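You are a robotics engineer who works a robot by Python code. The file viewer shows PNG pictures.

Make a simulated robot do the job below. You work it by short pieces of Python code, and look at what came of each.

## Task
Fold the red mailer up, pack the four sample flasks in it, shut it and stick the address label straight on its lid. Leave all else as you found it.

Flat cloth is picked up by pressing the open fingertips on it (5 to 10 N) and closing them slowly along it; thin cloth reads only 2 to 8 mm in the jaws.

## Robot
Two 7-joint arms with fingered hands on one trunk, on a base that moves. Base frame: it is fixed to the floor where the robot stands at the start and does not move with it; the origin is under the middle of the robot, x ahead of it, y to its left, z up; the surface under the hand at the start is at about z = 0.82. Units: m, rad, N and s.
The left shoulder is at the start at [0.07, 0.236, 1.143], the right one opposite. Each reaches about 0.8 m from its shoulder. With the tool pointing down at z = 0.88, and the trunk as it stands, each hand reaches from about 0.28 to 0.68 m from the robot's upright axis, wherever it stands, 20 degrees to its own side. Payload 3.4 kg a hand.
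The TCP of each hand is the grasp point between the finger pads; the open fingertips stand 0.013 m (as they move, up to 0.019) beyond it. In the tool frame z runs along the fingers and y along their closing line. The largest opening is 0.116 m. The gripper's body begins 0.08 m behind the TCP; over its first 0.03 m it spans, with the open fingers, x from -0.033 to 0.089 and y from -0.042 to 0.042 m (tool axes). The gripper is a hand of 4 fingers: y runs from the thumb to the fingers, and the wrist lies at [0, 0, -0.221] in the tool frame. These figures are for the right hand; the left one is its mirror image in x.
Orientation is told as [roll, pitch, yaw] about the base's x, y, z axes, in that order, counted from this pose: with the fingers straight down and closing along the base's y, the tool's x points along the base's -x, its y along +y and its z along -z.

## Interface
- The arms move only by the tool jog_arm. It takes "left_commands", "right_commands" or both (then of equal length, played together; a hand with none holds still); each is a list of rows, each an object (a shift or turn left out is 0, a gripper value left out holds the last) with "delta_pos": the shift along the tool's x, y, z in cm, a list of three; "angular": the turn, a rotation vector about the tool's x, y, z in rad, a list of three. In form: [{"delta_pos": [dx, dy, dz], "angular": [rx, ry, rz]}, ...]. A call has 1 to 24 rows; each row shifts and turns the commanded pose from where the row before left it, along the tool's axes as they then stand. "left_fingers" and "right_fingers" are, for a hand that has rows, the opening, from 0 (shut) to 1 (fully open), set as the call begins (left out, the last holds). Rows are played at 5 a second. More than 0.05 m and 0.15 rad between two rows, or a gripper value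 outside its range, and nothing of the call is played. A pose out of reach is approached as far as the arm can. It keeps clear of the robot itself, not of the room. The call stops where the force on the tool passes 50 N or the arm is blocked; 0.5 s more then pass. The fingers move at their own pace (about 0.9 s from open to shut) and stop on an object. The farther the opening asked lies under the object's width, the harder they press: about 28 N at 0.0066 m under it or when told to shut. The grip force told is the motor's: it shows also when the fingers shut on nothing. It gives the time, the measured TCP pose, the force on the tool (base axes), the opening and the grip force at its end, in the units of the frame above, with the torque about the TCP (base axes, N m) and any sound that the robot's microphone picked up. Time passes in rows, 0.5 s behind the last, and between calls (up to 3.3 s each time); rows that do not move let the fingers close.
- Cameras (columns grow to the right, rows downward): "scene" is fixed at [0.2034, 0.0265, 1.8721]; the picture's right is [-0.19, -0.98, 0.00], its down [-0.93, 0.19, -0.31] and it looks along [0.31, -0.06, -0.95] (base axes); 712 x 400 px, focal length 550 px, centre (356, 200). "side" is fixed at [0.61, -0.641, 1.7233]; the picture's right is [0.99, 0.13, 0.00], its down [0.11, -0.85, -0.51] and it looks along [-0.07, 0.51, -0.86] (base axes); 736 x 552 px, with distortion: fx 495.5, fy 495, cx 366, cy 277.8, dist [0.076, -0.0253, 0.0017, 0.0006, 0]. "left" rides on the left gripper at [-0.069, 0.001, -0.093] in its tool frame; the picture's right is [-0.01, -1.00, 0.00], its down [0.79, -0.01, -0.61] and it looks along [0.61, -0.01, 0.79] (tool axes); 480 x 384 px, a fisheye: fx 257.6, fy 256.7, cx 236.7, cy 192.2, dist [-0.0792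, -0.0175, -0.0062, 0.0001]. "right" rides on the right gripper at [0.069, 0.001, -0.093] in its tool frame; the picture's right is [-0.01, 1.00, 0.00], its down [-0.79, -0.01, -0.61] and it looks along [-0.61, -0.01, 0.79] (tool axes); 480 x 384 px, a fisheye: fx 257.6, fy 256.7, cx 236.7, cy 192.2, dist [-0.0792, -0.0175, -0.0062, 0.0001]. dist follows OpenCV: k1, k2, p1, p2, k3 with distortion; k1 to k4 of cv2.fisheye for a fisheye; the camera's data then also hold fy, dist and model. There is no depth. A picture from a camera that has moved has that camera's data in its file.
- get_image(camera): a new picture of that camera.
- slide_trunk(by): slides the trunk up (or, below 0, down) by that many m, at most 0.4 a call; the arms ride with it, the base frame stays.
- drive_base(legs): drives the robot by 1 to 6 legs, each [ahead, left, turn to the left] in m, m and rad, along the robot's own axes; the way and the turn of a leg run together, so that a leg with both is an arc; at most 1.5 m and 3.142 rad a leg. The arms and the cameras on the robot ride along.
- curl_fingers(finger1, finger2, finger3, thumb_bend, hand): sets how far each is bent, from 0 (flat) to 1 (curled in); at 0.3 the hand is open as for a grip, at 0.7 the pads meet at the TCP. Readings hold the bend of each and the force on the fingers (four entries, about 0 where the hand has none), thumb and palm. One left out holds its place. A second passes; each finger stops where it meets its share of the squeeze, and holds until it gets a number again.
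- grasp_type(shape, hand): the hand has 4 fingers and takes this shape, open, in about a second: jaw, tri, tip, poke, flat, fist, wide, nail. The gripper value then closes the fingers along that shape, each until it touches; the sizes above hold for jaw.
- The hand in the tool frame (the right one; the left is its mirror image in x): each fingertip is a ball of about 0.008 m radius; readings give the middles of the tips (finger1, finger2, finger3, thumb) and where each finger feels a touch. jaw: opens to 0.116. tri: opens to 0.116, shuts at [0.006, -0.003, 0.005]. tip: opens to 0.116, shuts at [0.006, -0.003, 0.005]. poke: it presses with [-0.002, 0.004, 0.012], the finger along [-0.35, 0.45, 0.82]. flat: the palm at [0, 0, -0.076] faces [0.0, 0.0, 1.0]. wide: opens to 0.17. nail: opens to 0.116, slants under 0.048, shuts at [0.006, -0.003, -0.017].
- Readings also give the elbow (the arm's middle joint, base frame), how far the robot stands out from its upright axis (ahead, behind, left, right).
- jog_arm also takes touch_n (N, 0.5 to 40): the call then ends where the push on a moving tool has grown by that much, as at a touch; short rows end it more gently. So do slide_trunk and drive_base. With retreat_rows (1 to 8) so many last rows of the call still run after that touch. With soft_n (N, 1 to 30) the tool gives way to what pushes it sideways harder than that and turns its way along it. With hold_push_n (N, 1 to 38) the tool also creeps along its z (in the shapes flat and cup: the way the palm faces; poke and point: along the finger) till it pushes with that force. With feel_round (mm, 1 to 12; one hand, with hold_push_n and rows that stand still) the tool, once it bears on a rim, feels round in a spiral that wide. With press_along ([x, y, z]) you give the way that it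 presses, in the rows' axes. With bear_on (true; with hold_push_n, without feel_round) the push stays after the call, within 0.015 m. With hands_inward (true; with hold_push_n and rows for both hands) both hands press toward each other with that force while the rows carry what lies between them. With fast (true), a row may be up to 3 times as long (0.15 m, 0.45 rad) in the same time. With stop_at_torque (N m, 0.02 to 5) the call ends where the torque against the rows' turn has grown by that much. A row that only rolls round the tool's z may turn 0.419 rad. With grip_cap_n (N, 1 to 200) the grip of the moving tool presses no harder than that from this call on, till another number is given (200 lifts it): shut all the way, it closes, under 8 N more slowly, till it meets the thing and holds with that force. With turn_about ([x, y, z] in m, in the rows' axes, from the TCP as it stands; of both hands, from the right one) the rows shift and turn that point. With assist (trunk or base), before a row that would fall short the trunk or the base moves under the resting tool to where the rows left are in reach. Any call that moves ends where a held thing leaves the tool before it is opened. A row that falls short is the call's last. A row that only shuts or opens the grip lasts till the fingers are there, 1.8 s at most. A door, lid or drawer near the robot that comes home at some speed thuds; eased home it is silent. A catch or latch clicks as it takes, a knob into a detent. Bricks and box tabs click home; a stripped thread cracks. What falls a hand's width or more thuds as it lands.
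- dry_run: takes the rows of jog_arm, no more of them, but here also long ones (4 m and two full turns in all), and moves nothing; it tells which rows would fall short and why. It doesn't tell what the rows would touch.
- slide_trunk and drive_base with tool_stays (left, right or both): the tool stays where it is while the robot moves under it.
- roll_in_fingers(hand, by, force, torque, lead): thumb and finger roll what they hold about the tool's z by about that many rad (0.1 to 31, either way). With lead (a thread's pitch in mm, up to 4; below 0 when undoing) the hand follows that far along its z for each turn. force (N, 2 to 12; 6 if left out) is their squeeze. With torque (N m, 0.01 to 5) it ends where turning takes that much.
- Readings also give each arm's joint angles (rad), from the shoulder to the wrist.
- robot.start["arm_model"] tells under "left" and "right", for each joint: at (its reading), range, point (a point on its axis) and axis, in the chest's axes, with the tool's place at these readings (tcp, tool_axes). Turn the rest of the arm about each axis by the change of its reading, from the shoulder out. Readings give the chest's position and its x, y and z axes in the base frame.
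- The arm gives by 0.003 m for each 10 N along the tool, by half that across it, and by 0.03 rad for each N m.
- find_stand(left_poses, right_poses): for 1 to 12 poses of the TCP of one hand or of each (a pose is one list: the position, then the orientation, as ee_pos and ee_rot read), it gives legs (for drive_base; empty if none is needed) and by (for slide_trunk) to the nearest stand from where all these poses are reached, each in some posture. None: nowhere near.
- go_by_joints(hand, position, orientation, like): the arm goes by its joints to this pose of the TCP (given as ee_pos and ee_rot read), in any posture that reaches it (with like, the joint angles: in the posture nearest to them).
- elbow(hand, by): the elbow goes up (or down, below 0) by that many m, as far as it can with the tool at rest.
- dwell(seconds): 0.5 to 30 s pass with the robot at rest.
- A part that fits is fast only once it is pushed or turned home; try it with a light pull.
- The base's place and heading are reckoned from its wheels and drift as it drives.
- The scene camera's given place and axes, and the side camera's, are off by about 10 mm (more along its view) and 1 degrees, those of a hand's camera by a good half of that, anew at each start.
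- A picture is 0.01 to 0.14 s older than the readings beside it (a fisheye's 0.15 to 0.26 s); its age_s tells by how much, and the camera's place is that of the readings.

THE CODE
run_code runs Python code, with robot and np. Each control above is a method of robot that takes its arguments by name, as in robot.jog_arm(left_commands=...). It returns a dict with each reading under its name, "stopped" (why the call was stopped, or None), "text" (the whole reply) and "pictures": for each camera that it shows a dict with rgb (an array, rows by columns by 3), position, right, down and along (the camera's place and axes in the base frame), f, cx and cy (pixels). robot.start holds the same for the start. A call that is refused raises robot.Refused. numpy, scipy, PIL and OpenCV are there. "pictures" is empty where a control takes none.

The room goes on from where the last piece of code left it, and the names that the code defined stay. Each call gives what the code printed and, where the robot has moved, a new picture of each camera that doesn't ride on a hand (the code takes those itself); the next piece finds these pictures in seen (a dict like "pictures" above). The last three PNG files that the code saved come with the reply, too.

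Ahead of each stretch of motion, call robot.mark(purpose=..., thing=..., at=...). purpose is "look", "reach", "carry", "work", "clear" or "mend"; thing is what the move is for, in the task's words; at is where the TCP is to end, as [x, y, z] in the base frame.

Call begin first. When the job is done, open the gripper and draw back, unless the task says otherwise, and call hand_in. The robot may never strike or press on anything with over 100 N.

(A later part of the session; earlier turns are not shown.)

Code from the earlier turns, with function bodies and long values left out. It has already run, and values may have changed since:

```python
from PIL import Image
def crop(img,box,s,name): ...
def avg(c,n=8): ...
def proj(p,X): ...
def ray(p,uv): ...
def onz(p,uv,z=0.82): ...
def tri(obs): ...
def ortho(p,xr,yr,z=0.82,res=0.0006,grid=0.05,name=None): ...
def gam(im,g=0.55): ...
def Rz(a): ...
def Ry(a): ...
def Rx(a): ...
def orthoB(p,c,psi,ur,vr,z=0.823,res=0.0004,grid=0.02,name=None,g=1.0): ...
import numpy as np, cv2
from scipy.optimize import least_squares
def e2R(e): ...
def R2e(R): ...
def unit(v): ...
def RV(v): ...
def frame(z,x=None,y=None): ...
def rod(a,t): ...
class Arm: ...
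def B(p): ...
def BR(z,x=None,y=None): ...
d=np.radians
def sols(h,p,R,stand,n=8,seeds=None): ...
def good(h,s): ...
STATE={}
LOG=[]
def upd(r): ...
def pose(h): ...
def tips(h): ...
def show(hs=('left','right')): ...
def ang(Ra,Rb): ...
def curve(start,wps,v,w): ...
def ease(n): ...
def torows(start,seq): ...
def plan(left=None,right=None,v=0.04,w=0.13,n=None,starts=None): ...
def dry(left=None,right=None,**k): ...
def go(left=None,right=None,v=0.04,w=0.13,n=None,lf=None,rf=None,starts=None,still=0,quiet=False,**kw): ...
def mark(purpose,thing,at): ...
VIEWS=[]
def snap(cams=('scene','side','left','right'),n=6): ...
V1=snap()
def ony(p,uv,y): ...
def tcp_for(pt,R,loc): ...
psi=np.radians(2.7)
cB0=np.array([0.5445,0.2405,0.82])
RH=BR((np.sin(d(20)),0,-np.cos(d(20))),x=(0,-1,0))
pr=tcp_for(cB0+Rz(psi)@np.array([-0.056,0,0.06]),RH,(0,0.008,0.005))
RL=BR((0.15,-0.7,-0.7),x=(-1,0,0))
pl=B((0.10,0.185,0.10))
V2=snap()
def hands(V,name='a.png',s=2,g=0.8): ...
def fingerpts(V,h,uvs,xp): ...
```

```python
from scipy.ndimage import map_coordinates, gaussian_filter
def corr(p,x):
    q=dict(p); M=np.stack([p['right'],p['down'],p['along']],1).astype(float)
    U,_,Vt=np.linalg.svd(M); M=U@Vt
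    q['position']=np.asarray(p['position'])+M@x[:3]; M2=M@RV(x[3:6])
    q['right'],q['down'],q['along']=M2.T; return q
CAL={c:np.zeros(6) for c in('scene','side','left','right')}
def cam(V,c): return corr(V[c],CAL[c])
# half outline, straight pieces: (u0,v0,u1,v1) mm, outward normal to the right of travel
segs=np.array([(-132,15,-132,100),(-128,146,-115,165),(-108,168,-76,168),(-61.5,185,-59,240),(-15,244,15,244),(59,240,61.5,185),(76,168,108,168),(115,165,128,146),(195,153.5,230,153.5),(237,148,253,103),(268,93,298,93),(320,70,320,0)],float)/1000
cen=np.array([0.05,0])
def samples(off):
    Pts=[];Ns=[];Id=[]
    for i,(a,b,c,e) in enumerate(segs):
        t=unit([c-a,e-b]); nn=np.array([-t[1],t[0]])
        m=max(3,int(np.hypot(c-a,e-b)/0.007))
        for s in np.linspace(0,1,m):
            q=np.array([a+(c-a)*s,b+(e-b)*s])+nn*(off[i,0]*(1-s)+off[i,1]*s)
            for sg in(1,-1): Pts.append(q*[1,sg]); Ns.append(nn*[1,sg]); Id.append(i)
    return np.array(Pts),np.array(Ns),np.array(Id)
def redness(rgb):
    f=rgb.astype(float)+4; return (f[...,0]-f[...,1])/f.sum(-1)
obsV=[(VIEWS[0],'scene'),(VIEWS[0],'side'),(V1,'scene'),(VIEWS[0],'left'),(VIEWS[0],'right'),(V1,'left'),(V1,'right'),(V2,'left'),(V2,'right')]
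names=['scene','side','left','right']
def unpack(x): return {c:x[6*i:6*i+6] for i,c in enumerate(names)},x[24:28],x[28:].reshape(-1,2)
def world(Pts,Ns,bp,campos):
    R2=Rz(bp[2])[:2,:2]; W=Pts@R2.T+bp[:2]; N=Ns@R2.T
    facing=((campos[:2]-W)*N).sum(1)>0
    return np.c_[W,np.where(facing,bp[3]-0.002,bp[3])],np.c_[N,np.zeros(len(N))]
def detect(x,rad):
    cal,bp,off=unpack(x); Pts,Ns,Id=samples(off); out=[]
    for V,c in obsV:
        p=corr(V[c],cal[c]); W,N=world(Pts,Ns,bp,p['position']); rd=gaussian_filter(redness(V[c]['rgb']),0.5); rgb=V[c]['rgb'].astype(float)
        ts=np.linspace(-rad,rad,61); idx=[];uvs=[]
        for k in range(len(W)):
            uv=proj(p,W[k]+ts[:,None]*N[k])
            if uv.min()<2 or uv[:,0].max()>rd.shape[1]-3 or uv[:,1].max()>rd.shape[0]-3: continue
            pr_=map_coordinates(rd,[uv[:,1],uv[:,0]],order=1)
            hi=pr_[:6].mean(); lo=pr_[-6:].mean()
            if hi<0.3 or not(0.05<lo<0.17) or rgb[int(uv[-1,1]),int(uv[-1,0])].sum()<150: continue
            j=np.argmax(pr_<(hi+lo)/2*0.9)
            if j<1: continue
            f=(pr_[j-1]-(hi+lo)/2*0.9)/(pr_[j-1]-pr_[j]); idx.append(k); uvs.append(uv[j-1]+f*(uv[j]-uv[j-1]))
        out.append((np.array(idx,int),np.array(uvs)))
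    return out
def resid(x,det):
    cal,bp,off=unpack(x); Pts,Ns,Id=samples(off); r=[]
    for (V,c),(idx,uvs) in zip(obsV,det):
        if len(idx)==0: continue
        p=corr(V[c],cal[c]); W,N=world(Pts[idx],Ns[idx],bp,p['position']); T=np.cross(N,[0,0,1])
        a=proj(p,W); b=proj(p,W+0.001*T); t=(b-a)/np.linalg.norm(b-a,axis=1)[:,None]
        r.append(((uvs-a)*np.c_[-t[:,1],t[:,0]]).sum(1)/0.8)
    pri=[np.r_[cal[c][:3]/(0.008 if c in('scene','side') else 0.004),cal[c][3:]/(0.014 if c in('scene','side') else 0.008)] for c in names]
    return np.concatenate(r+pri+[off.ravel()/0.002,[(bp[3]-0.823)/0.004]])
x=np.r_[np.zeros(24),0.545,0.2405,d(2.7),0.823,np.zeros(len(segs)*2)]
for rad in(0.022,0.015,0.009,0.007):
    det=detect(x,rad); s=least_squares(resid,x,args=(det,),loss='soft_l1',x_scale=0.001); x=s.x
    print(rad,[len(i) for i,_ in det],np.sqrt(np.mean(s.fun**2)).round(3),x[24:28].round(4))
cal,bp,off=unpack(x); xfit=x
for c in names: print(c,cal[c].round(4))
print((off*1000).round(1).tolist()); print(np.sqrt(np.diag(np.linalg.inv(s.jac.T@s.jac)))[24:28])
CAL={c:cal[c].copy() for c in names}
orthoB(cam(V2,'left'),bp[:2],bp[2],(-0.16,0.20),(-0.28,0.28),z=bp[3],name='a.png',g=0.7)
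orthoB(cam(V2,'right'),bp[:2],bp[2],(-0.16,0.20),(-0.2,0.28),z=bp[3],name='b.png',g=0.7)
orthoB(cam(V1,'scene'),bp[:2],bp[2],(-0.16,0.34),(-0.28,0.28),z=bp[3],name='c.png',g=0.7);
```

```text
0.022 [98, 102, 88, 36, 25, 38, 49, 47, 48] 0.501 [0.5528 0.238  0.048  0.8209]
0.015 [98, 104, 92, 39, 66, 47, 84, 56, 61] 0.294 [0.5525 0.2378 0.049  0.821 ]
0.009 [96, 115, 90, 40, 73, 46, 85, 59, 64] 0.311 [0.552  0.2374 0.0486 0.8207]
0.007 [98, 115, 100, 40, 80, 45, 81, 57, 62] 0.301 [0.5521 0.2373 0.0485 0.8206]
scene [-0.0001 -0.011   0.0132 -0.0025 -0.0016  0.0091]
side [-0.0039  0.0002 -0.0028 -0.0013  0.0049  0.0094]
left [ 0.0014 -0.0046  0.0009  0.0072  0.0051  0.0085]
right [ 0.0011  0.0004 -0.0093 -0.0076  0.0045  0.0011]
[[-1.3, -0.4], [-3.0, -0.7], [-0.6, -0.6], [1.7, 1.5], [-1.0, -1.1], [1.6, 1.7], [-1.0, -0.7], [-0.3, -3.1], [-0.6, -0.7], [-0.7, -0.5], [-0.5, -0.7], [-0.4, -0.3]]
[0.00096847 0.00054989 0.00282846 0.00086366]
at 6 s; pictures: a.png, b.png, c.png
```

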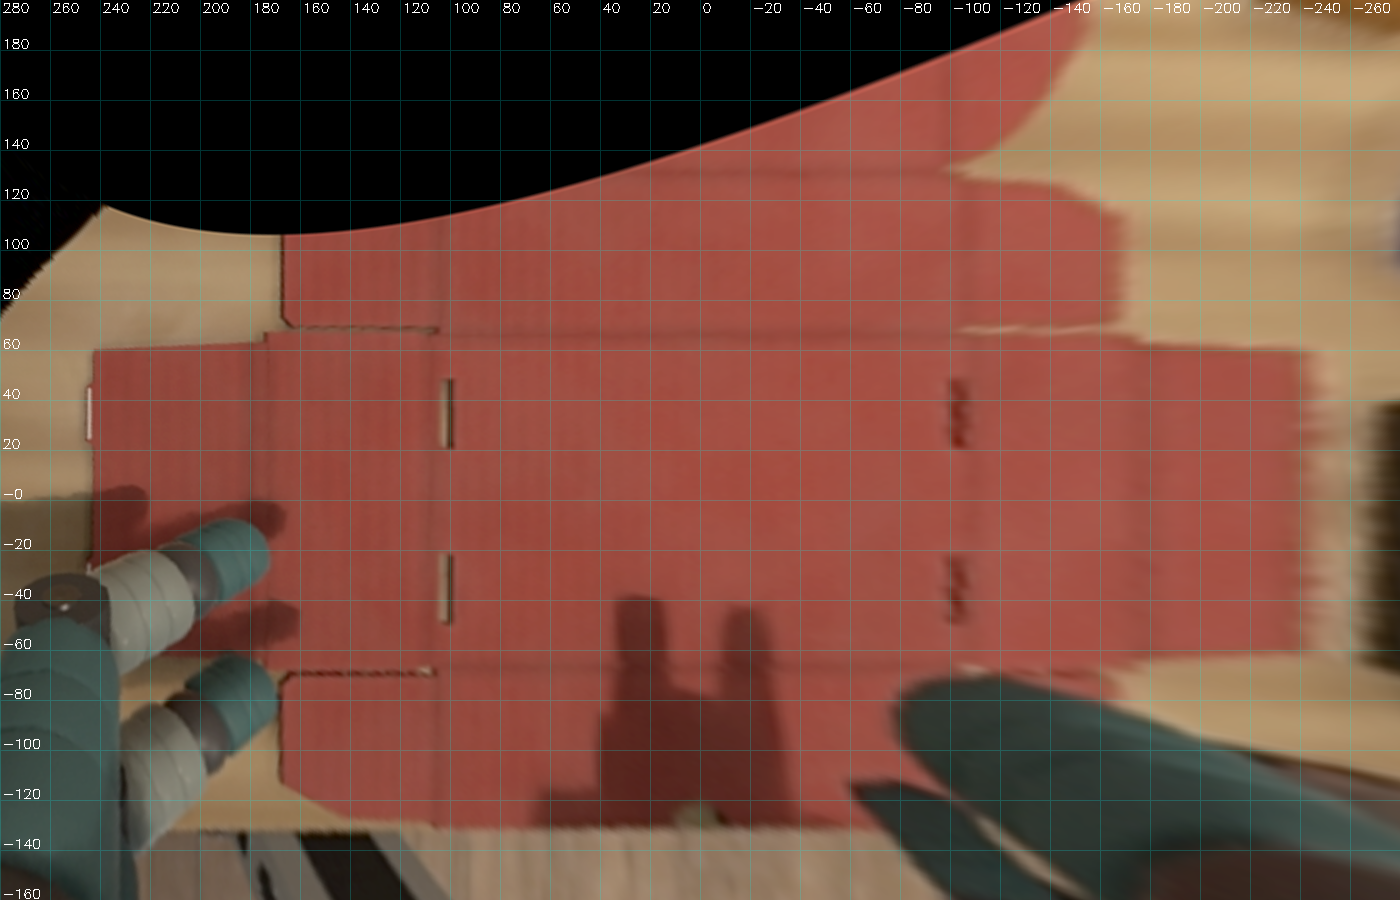

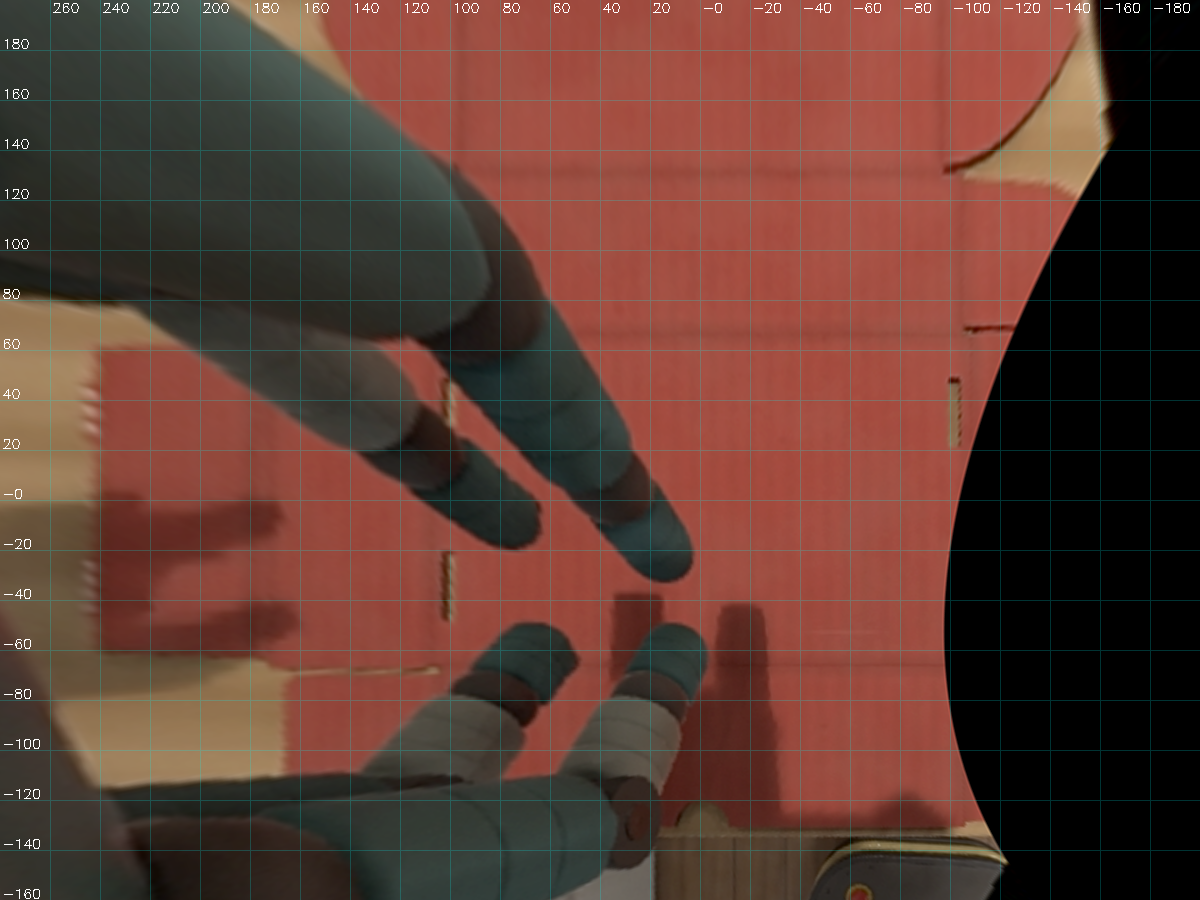

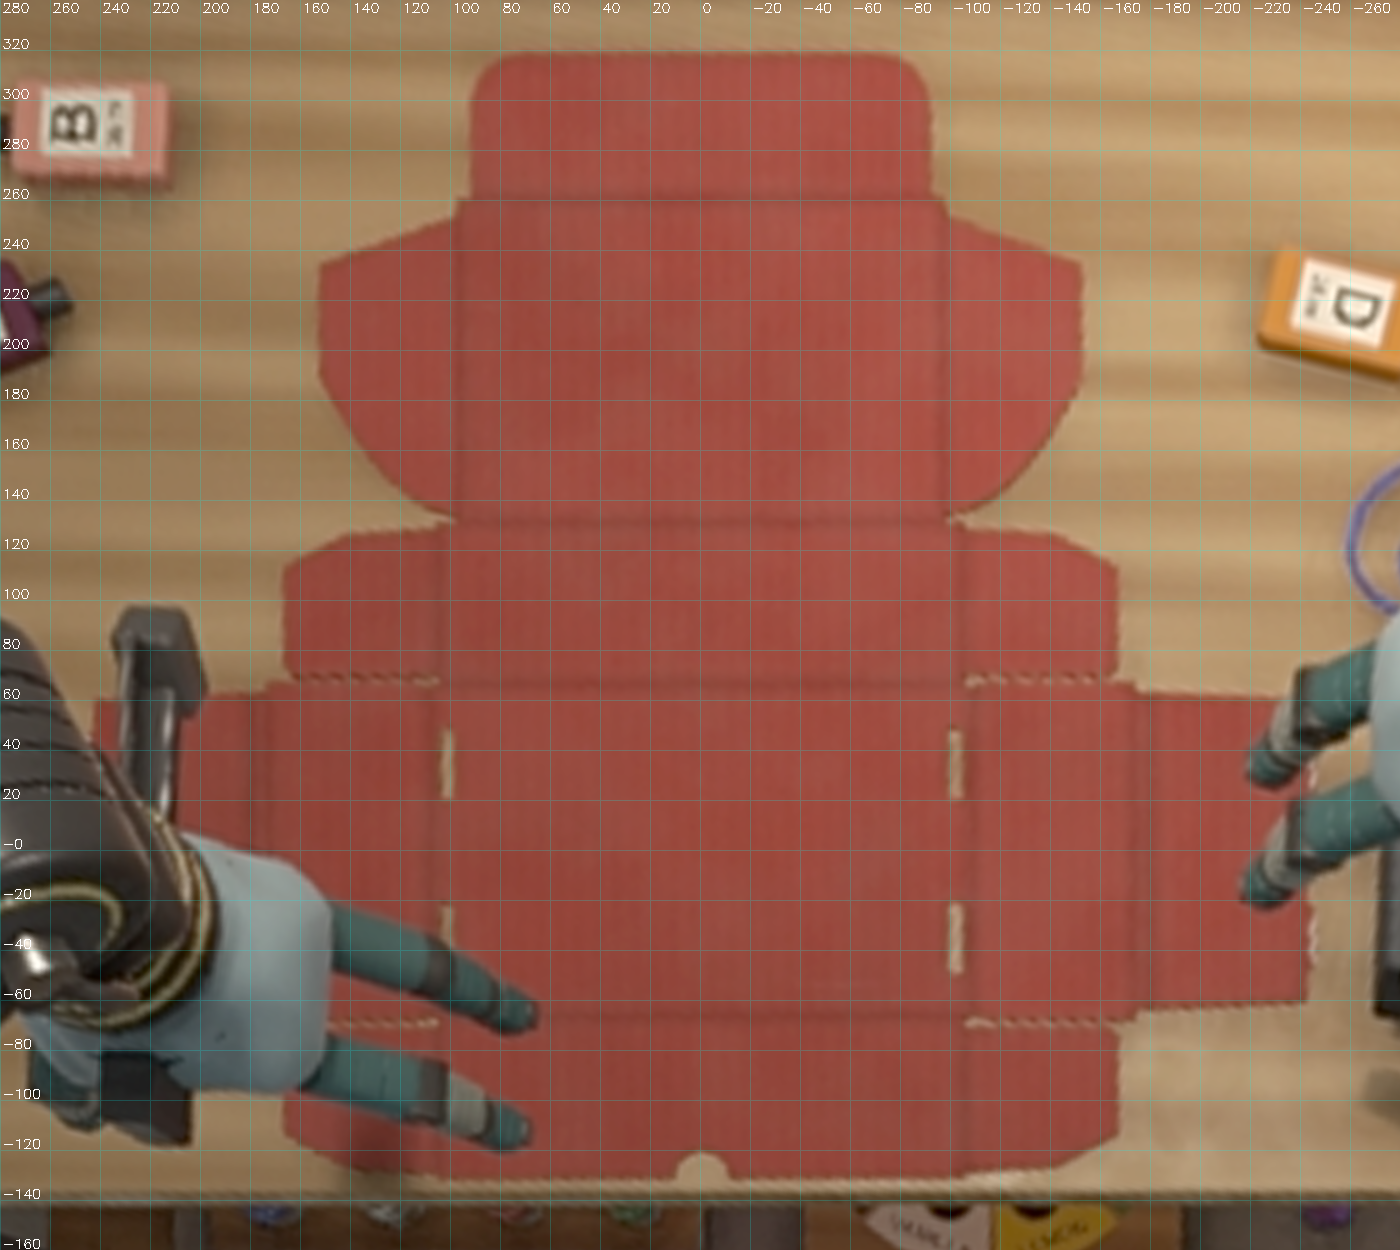

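```python
psi=0.0485; ZT=0.8206; cB=np.array([0.5521,0.2373,ZT]); cB0=cB.copy()
def toB(p): return (np.asarray(p)-cB)@Rz(psi)
RH=BR((np.sin(d(28)),0,-np.cos(d(28))),x=(0,-1,0)); NP=(0,0.0131,0.0054)
mark('reach','red mailer',tcp_for(B((-0.055,0,0.008)),RH,NP))
go(right=[(tcp_for(B((-0.055,0,0.018)),RH,NP),RH)],v=0.02,quiet=True)
go(right=[(tcp_for(B((-0.055,0,-0.002)),RH,NP),RH)],v=0.002,touch_n=5)
print(toB(tips('right')).round(4),STATE['right_fingertips'])
```

```text
12 rows
t 9.7 stopped stopped in row 10 (right hand): the force on the tool changed by as much as was asked; the commanded pose now lies on the row's line, as far along as the tool got base [0.0315, 0.0673, -0.003] chest [0.0338, 0.0724, 1.1409]
  right pos [0.5083, 0.2362, 0.8392] rot [-0.491, 0.003, 1.62] F [0.6, -0.4, 0.6] M [-0.02, 0.0, 0.0] gap 0.0 gf 28.2 ff [0.1, 0.0, 0.0, 0.0, 0.0, 0.0]
     q [1.515, -0.297, -1.869, 1.208, -2.035, 1.267, 1.607] elbow [0.3532, -0.0574, 1.1164]
  > right joints allow a turn about the tool's z of: [1.745, -4.538]
  > stopped in row 10 (right hand): the force on the tool changed by as much as was asked; the commanded pose now lies on the row's line, as far along as the tool got
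[[-0.0472 -0.0182  0.0117]
 [-0.0475  0.0196  0.0141]
 [-0.0376  0.0206  0.0184]
 [-0.0392 -0.0178  0.0178]] [[0.0192, 0.0063, 0.0045], [-0.0186, 0.0054, 0.0022], [-0.0196, -0.0054, 0.0031], [0.0188, -0.0037, 0.0029]]
at 10 s; pictures: scene, side
```

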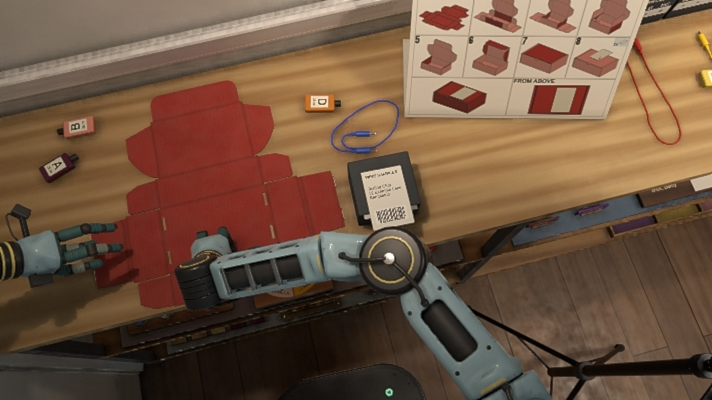

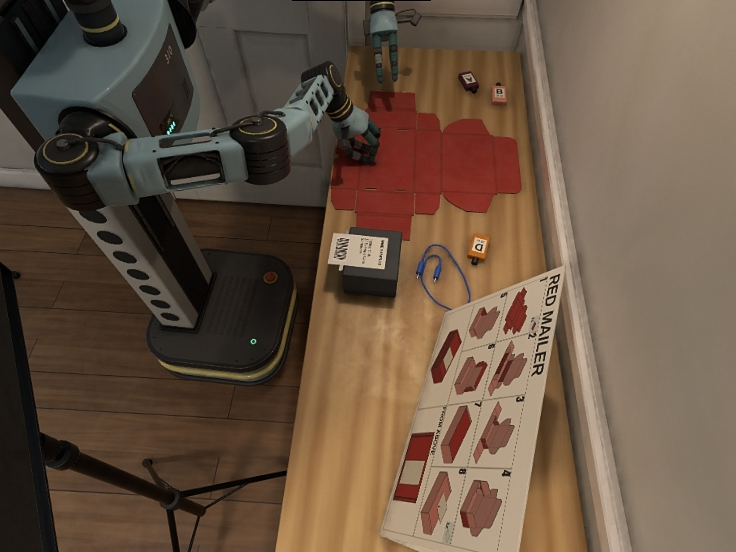

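```python
for l in LOG[-2:]: print(l['right_ee_pos'],l['right_fingertips'],l['right_grasp_force'],l['right_bend'],l['right_wrist_force'])
print(STATE['text'])
V3=snap(); hands(V3)
def overlay(V,c,pts,box=None,s=3,g=0.8,lines=None):
    p=cam(V,c); im=cv2.resize(gam(p['rgb'],g),None,fx=s,fy=s,interpolation=cv2.INTER_CUBIC)
    if pts is not None:
        for uv in proj(p,pts): cv2.circle(im,(int((uv[0]+.5)*s),int((uv[1]+.5)*s)),3,(0,255,0),-1)
    for L in (lines or []):
        L=np.asarray(L); Q=np.concatenate([np.linspace(a,b,8) for a,b in zip(L[:-1],L[1:])]); uv=(proj(p,Q)+.5)*s
        if np.abs(uv).max()<2e4: cv2.polylines(im,[uv.round().astype(np.int32)],False,(0,255,255),1,cv2.LINE_AA)
    if box: im=im[box[1]*s:box[3]*s,box[0]*s:box[2]*s]
    return im
Image.fromarray(overlay(V3,'side',tips('right'),(310,90,420,200),8)).save('b.png')
```

```text
[0.5062, 0.2359, 0.8507] [[0.0184, 0.0068, 0.0046], [-0.0186, 0.0054, 0.0022], [-0.0196, -0.0054, 0.0031], [0.0191, -0.0014, 0.0026]] 28.3 [0.7, 0.72, 0.72, 0.7] [0.3, 0.7, -0.4]
[0.5083, 0.2362, 0.8392] [[0.0192, 0.0063, 0.0045], [-0.0186, 0.0054, 0.0022], [-0.0196, -0.0054, 0.0031], [0.0188, -0.0037, 0.0029]] 28.2 [0.71, 0.72, 0.72, 0.7] [0.6, -0.4, 0.6]
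t: 9.7
left_ee_pos: [0.5275, 0.4245, 0.9197]
left_ee_rot: [-0.788, -0.102, 0.158]
left_wrist_force: [0.2, -0.2, 0.1]
left_moment: [0.0, 0.0, 0.01]
left_finger_gap: 0.0704
left_grasp_force: 0.0
left_shape: jaw
left_bend: [0.46, 0.46, 0.46, 0.46]
left_finger forces: [0.0, 0.0, 0.0, 0.1, 0.0, 0.0]
left_fingertips: [[-0.0191, 0.0418, 0.0051], [0.0194, 0.0415, 0.0048], [0.0188, -0.042, 0.0057], [-0.0185, -0.0436, 0.0041]]
left_joint angles: [0.99, 1.344, -1.063, 1.438, -0.908, 1.283, -1.541]
left_elbow: [0.1786, 0.5667, 1.1054]
right_ee_pos: [0.5083, 0.2362, 0.8392]
right_ee_rot: [-0.491, 0.003, 1.62]
right_wrist_force: [0.6, -0.4, 0.6]
right_moment: [-0.02, 0.0, 0.0]
right_finger_gap: 0.0
right_grasp_force: 28.2
right_shape: jaw
right_bend: [0.71, 0.72, 0.72, 0.7]
right_finger forces: [0.1, 0.0, 0.0, 0.0, 0.0, 0.0]
right_fingertips: [[0.0192, 0.0063, 0.0045], [-0.0186, 0.0054, 0.0022], [-0.0196, -0.0054, 0.0031], [0.0188, -0.0037, 0.0029]]
right_joint angles: [1.515, -0.297, -1.869, 1.208, -2.035, 1.267, 1.607]
right_elbow: [0.3532, -0.0574, 1.1164]
right joints allow a turn about the tool's z of: [1.745, -4.538]
trunk travel left (down, up): [-0.647, 0.293]
robot x, y, heading: [0.0315, 0.0673, -0.003]
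stands out: [0.569, 0.263, 0.572, 0.299]
chest position: [0.0338, 0.0724, 1.1409]
chest axes: [[1.0, -0.0007, -0.0027], [0.0007, 1.0, -0.0023], [0.0027, 0.0023, 1.0]]
stopped in row 10 (right hand): the force on the tool changed by as much as was asked; the commanded pose now lies on the row's line, as far along as the tool got
at 10 s; pictures: a.png, b.png
```

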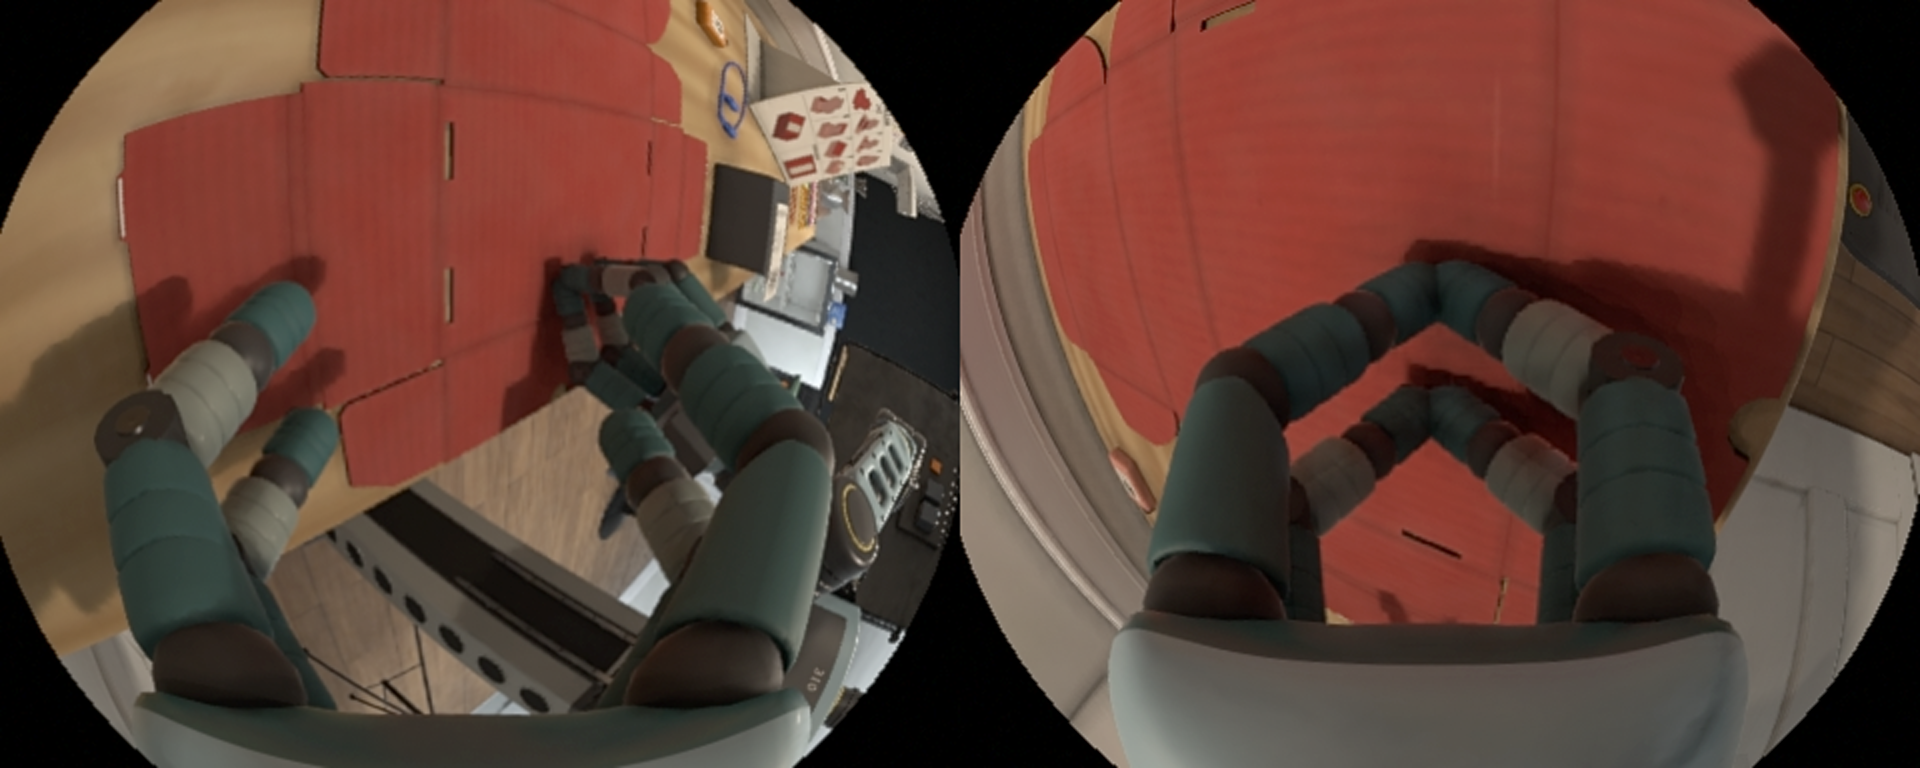

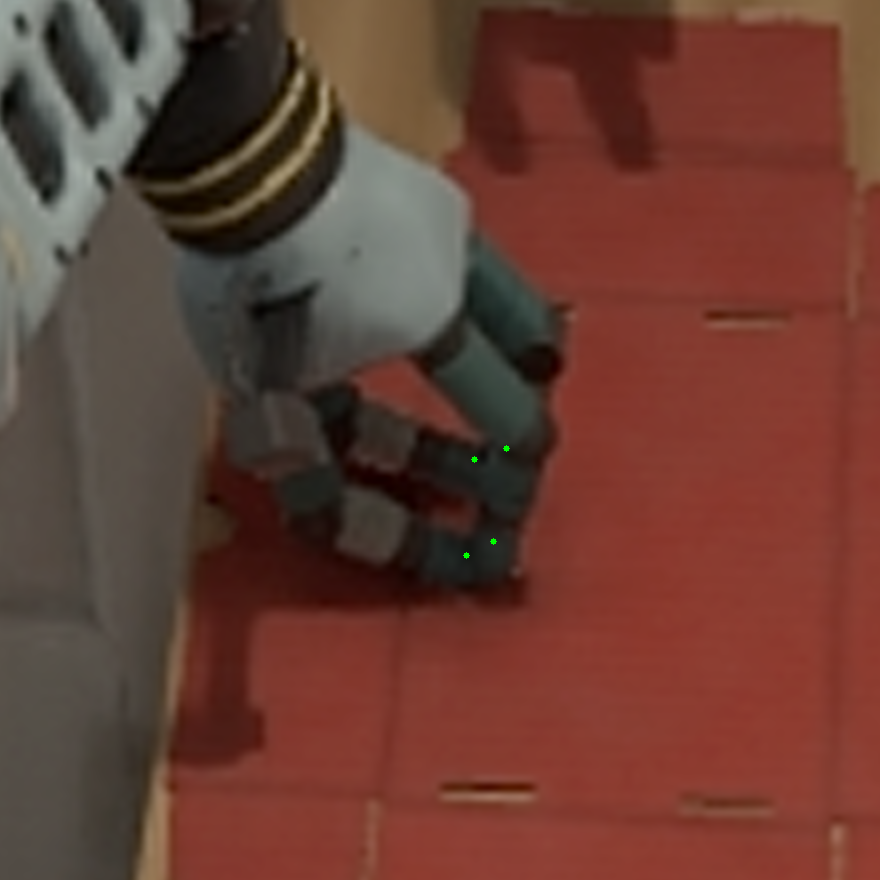

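```python
mark('work','red mailer',pose('right')[0])
go(right=[pose('right')],n=1,still=3,rf=0.08)
print(toB(tips('right')).round(4),STATE['right_fingertips'])
```

```text
4 rows
t 11.8 stopped None base [0.0316, 0.0673, -0.003] chest [0.0334, 0.0721, 1.1411]
  right pos [0.5093, 0.2357, 0.8407] rot [-0.496, -0.002, 1.62] F [3.2, -0.3, 7.8] M [0.01, -0.03, 0.03] gap 0.0099 gf 0.1 ff [3.5, 3.6, 0.0, 0.0, 0.1, 0.0]
     q [1.518, -0.295, -1.866, 1.21, -2.035, 1.269, 1.607] elbow [0.3542, -0.0614, 1.1197]
  > left_mean force: [0.02, 0.03, -0.16]
  > right_mean force: [1.56, -0.02, 3.47]
  > right_touch: [[0.019, 0.0121, 0.0134], [-0.018, 0.0124, 0.0132], -, -]
  > right joints allow a turn about the tool's z of: [1.745, -4.538]
[[-0.0502 -0.018   0.0116]
 [-0.0517  0.0189  0.0118]
 [-0.0291  0.0189  0.0218]
 [-0.0304 -0.0181  0.022 ]] [[0.0185, 0.0105, 0.0039], [-0.0184, 0.0118, 0.0031], [-0.0184, -0.0129, 0.0051], [0.0186, -0.0118, 0.0042]]
at 12 s; pictures: scene, side
```

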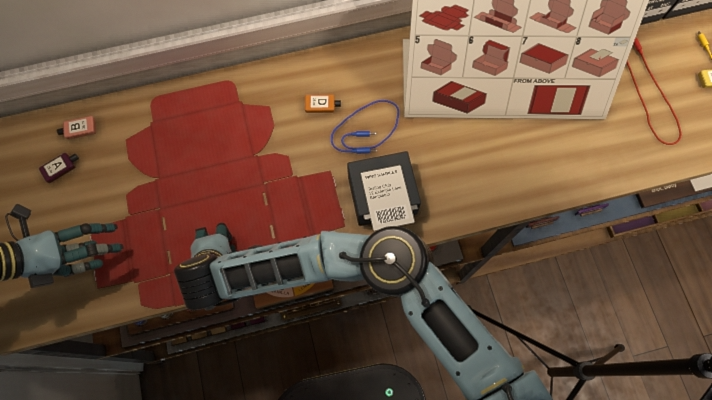

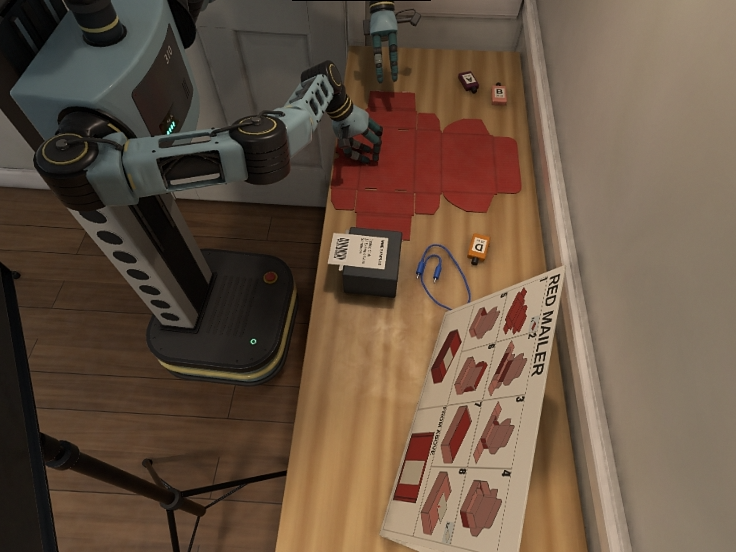

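```python
obsV+= [(V3,'right')]
_r=resid
def resid2(x,det): return np.r_[_r(x,det),(x[27]-0.823)/0.00005]
x=xfit.copy(); x[27]=0.823
for rad in(0.009,0.007):
    det=detect(x,rad); s=least_squares(resid2,x,args=(det,),loss='soft_l1',x_scale=0.001); x=s.x
    print(rad,[len(i) for i,_ in det],np.sqrt(np.mean(s.fun**2)).round(3),x[24:28].round(4))
cal,bp,off=unpack(x); xfit=x
for c in names: print(c,cal[c].round(4))
print((off*1000).round(1).tolist())
CAL={c:cal[c].copy() for c in names}
psi=bp[2]; ZT=0.823; cB=np.array([bp[0],bp[1],ZT]); cB0=cB.copy()
print(toB(tips('right')).round(4))
p,R=pose('right'); q=p+Rz(psi)@np.array([-0.107,0,0])
mark('work','red mailer',q)
go(right=[(q,R)],v=0.014)
print(toB(tips('right')).round(4))
V4=snap(); hands(V4)
orthoB(cam(V4,'scene'),cB0[:2],psi,(-0.26,0.24),(-0.28,0.28),z=ZT,name='c.png',g=0.7);
```

```text
0.009 [96, 110, 91, 40, 59, 44, 69, 45, 25, 3] 0.324 [0.5509 0.2377 0.0535 0.823 ]
0.007 [100, 114, 103, 41, 81, 45, 73, 54, 55, 12] 0.323 [0.551  0.2373 0.0534 0.823 ]
scene [ 0.0001 -0.0095  0.0118 -0.0004 -0.0021  0.0048]
side [-0.0017 -0.002  -0.0046 -0.0021  0.0033  0.0051]
left [ 0.003  -0.002   0.0007  0.0091  0.0064  0.0034]
right [ 0.0016  0.0022 -0.0112 -0.0073  0.0051 -0.0028]
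[[-1.4, -0.5], [-3.2, -0.9], [-1.0, -1.1], [1.7, 1.5], [-1.5, -1.4], [1.4, 1.6], [-1.0, -0.9], [-0.5, -3.2], [-0.7, -0.8], [-0.8, -0.6], [-0.7, -0.8], [-0.4, -0.3]]
[[-0.0492 -0.0178  0.0092]
 [-0.0506  0.0191  0.0094]
 [-0.0279  0.019   0.0194]
 [-0.0294 -0.018   0.0196]]
9 rows
t 14.2 stopped None base [0.0315, 0.0673, -0.003] chest [0.0334, 0.0722, 1.141]
  right pos [0.4002, 0.2294, 0.8385] rot [-0.492, -0.001, 1.619] F [0.2, 0.6, -0.7] M [-0.03, 0.03, 0.01] gap 0.01 gf 0.0 ff [0.0, 0.0, 0.0, 0.0, 0.0, 0.0]
     q [1.539, -0.286, -1.874, 1.585, -2.089, 1.429, 1.939] elbow [0.3559, -0.0635, 1.1232]
  > right joints allow a turn about the tool's z of: [1.571, -2.618]
[[-0.161  -0.0189  0.0042]
 [-0.1605  0.0196  0.0038]
 [-0.1372  0.0185  0.0171]
 [-0.1387 -0.0185  0.0174]]
at 14 s; pictures: scene, side, a.png, c.png
```

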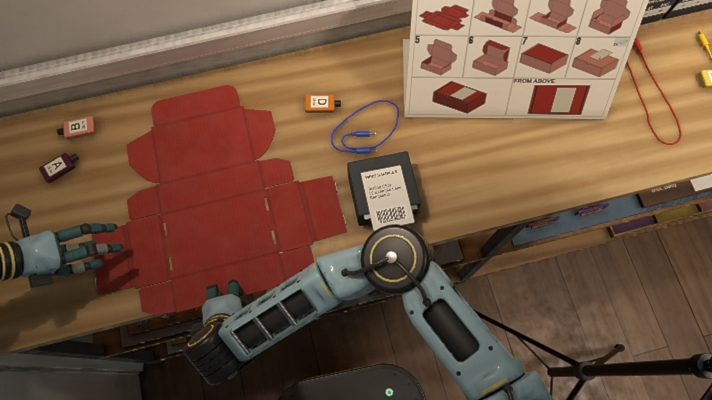

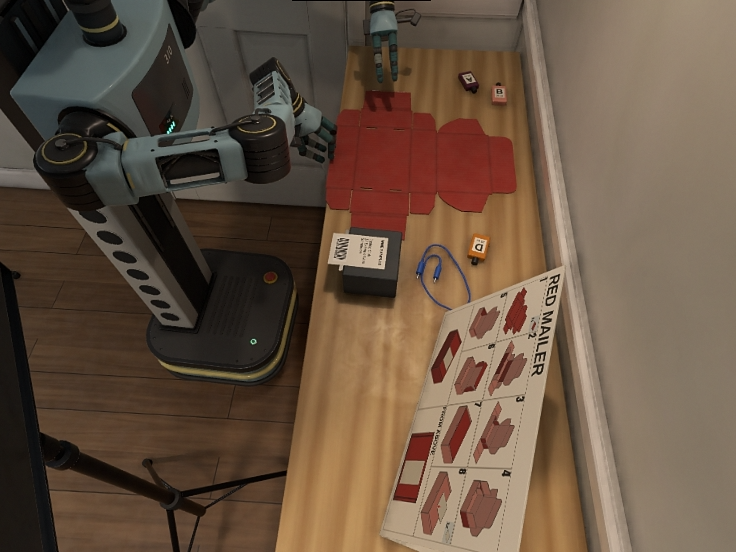

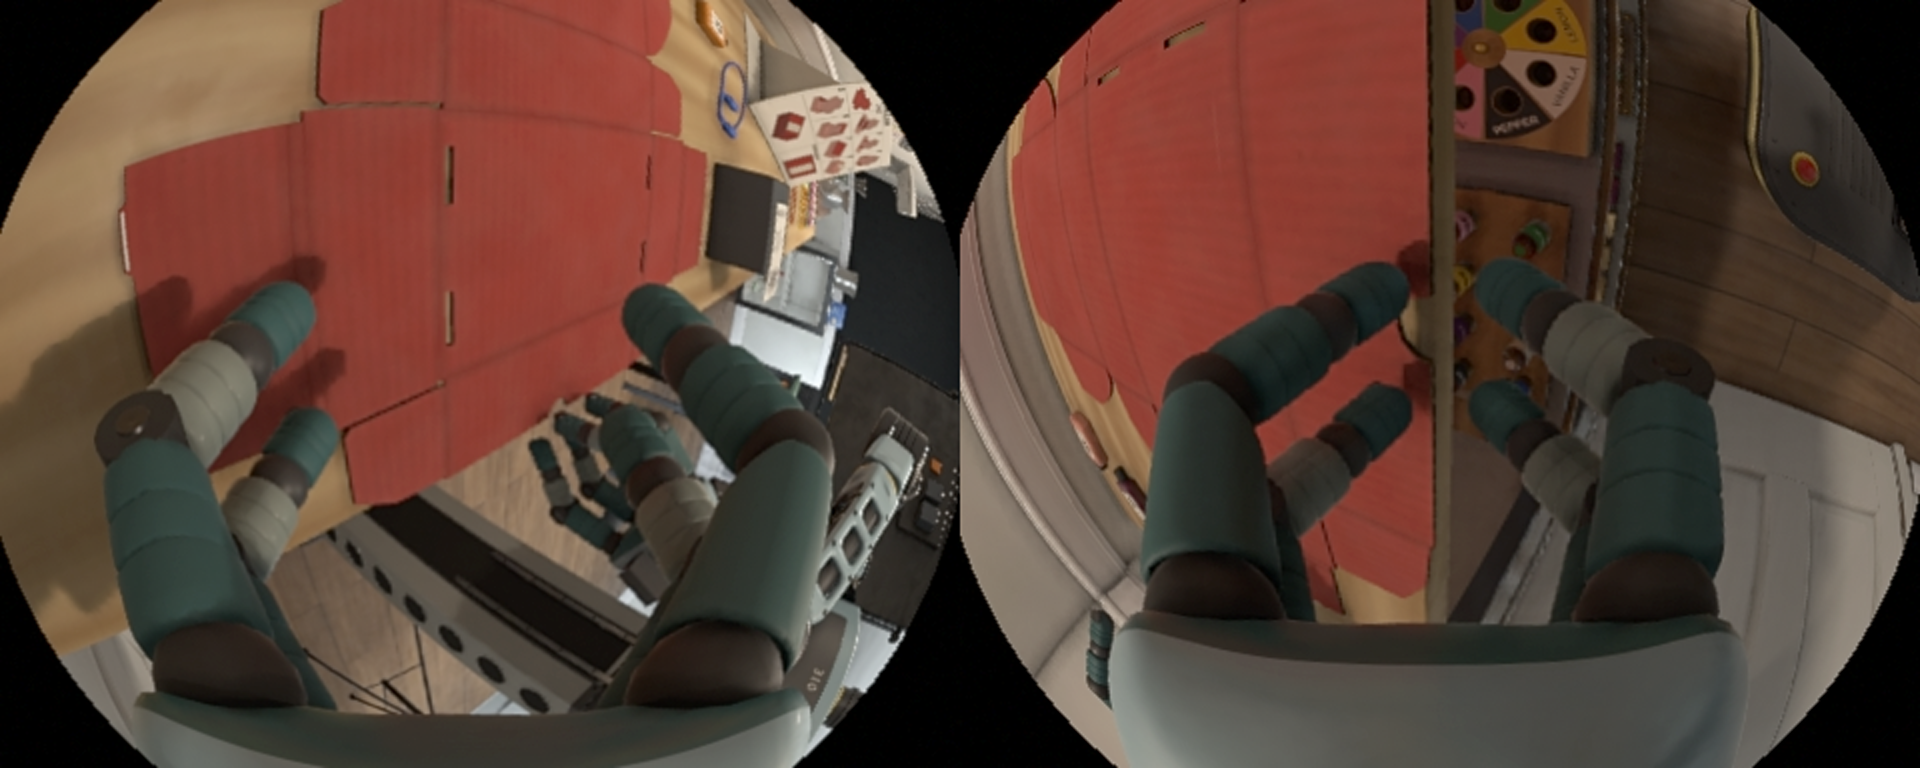

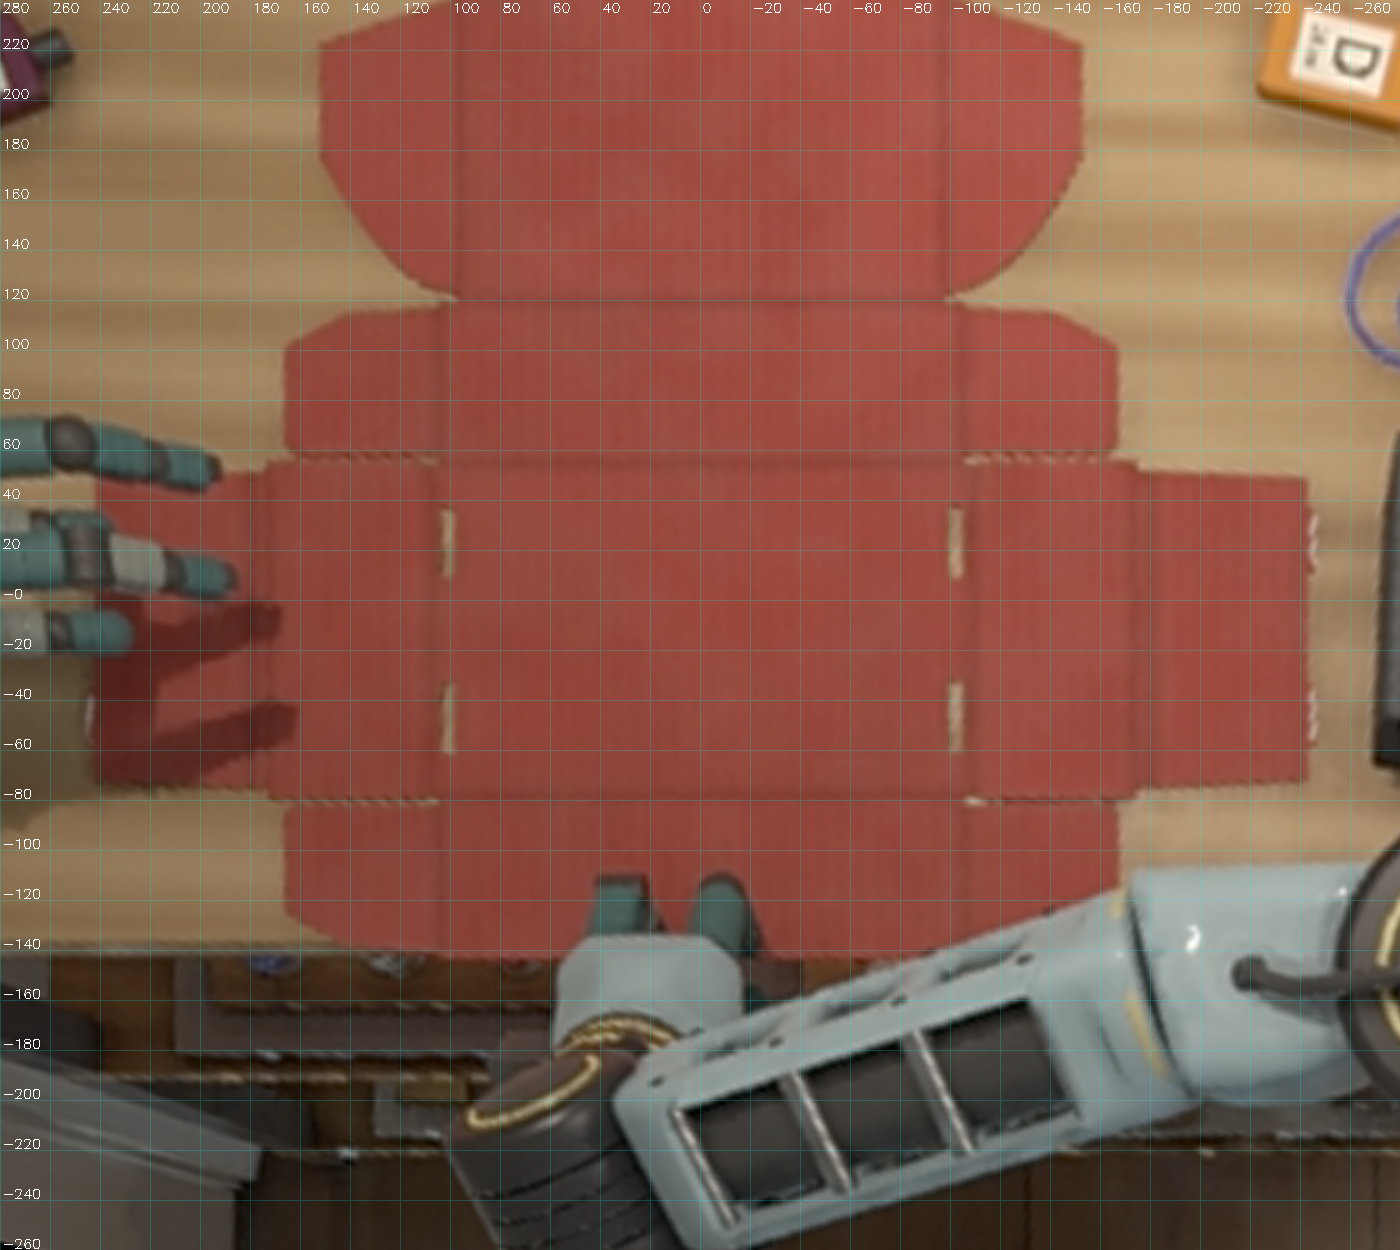

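```python
V4=snap(n=16)
a=cv2.resize(gam(V4['left']['rgb'][180:290,250:350],0.6),None,fx=8,fy=8,interpolation=cv2.INTER_CUBIC)
b=cv2.resize(gam(V3['left']['rgb'][110:220,255:355],0.6),None,fx=8,fy=8,interpolation=cv2.INTER_CUBIC)
Image.fromarray(np.hstack([a,b])).save('a.png')
a=cv2.resize(gam(V4['right']['rgb'][115:235,170:310],0.55),None,fx=8,fy=8,interpolation=cv2.INTER_CUBIC)
Image.fromarray(a).save('b.png')
a=cv2.resize(gam(V4['scene']['rgb'][210:290,60:140],0.6),None,fx=10,fy=10,interpolation=cv2.INTER_CUBIC)
b=cv2.resize(gam(V4['side']['rgb'][20:100,345:425],0.6),None,fx=10,fy=10,interpolation=cv2.INTER_CUBIC)
Image.fromarray(np.hstack([a,b])).save('c.png')
```

```text
at 14 s; pictures: a.png, b.png, c.png
```

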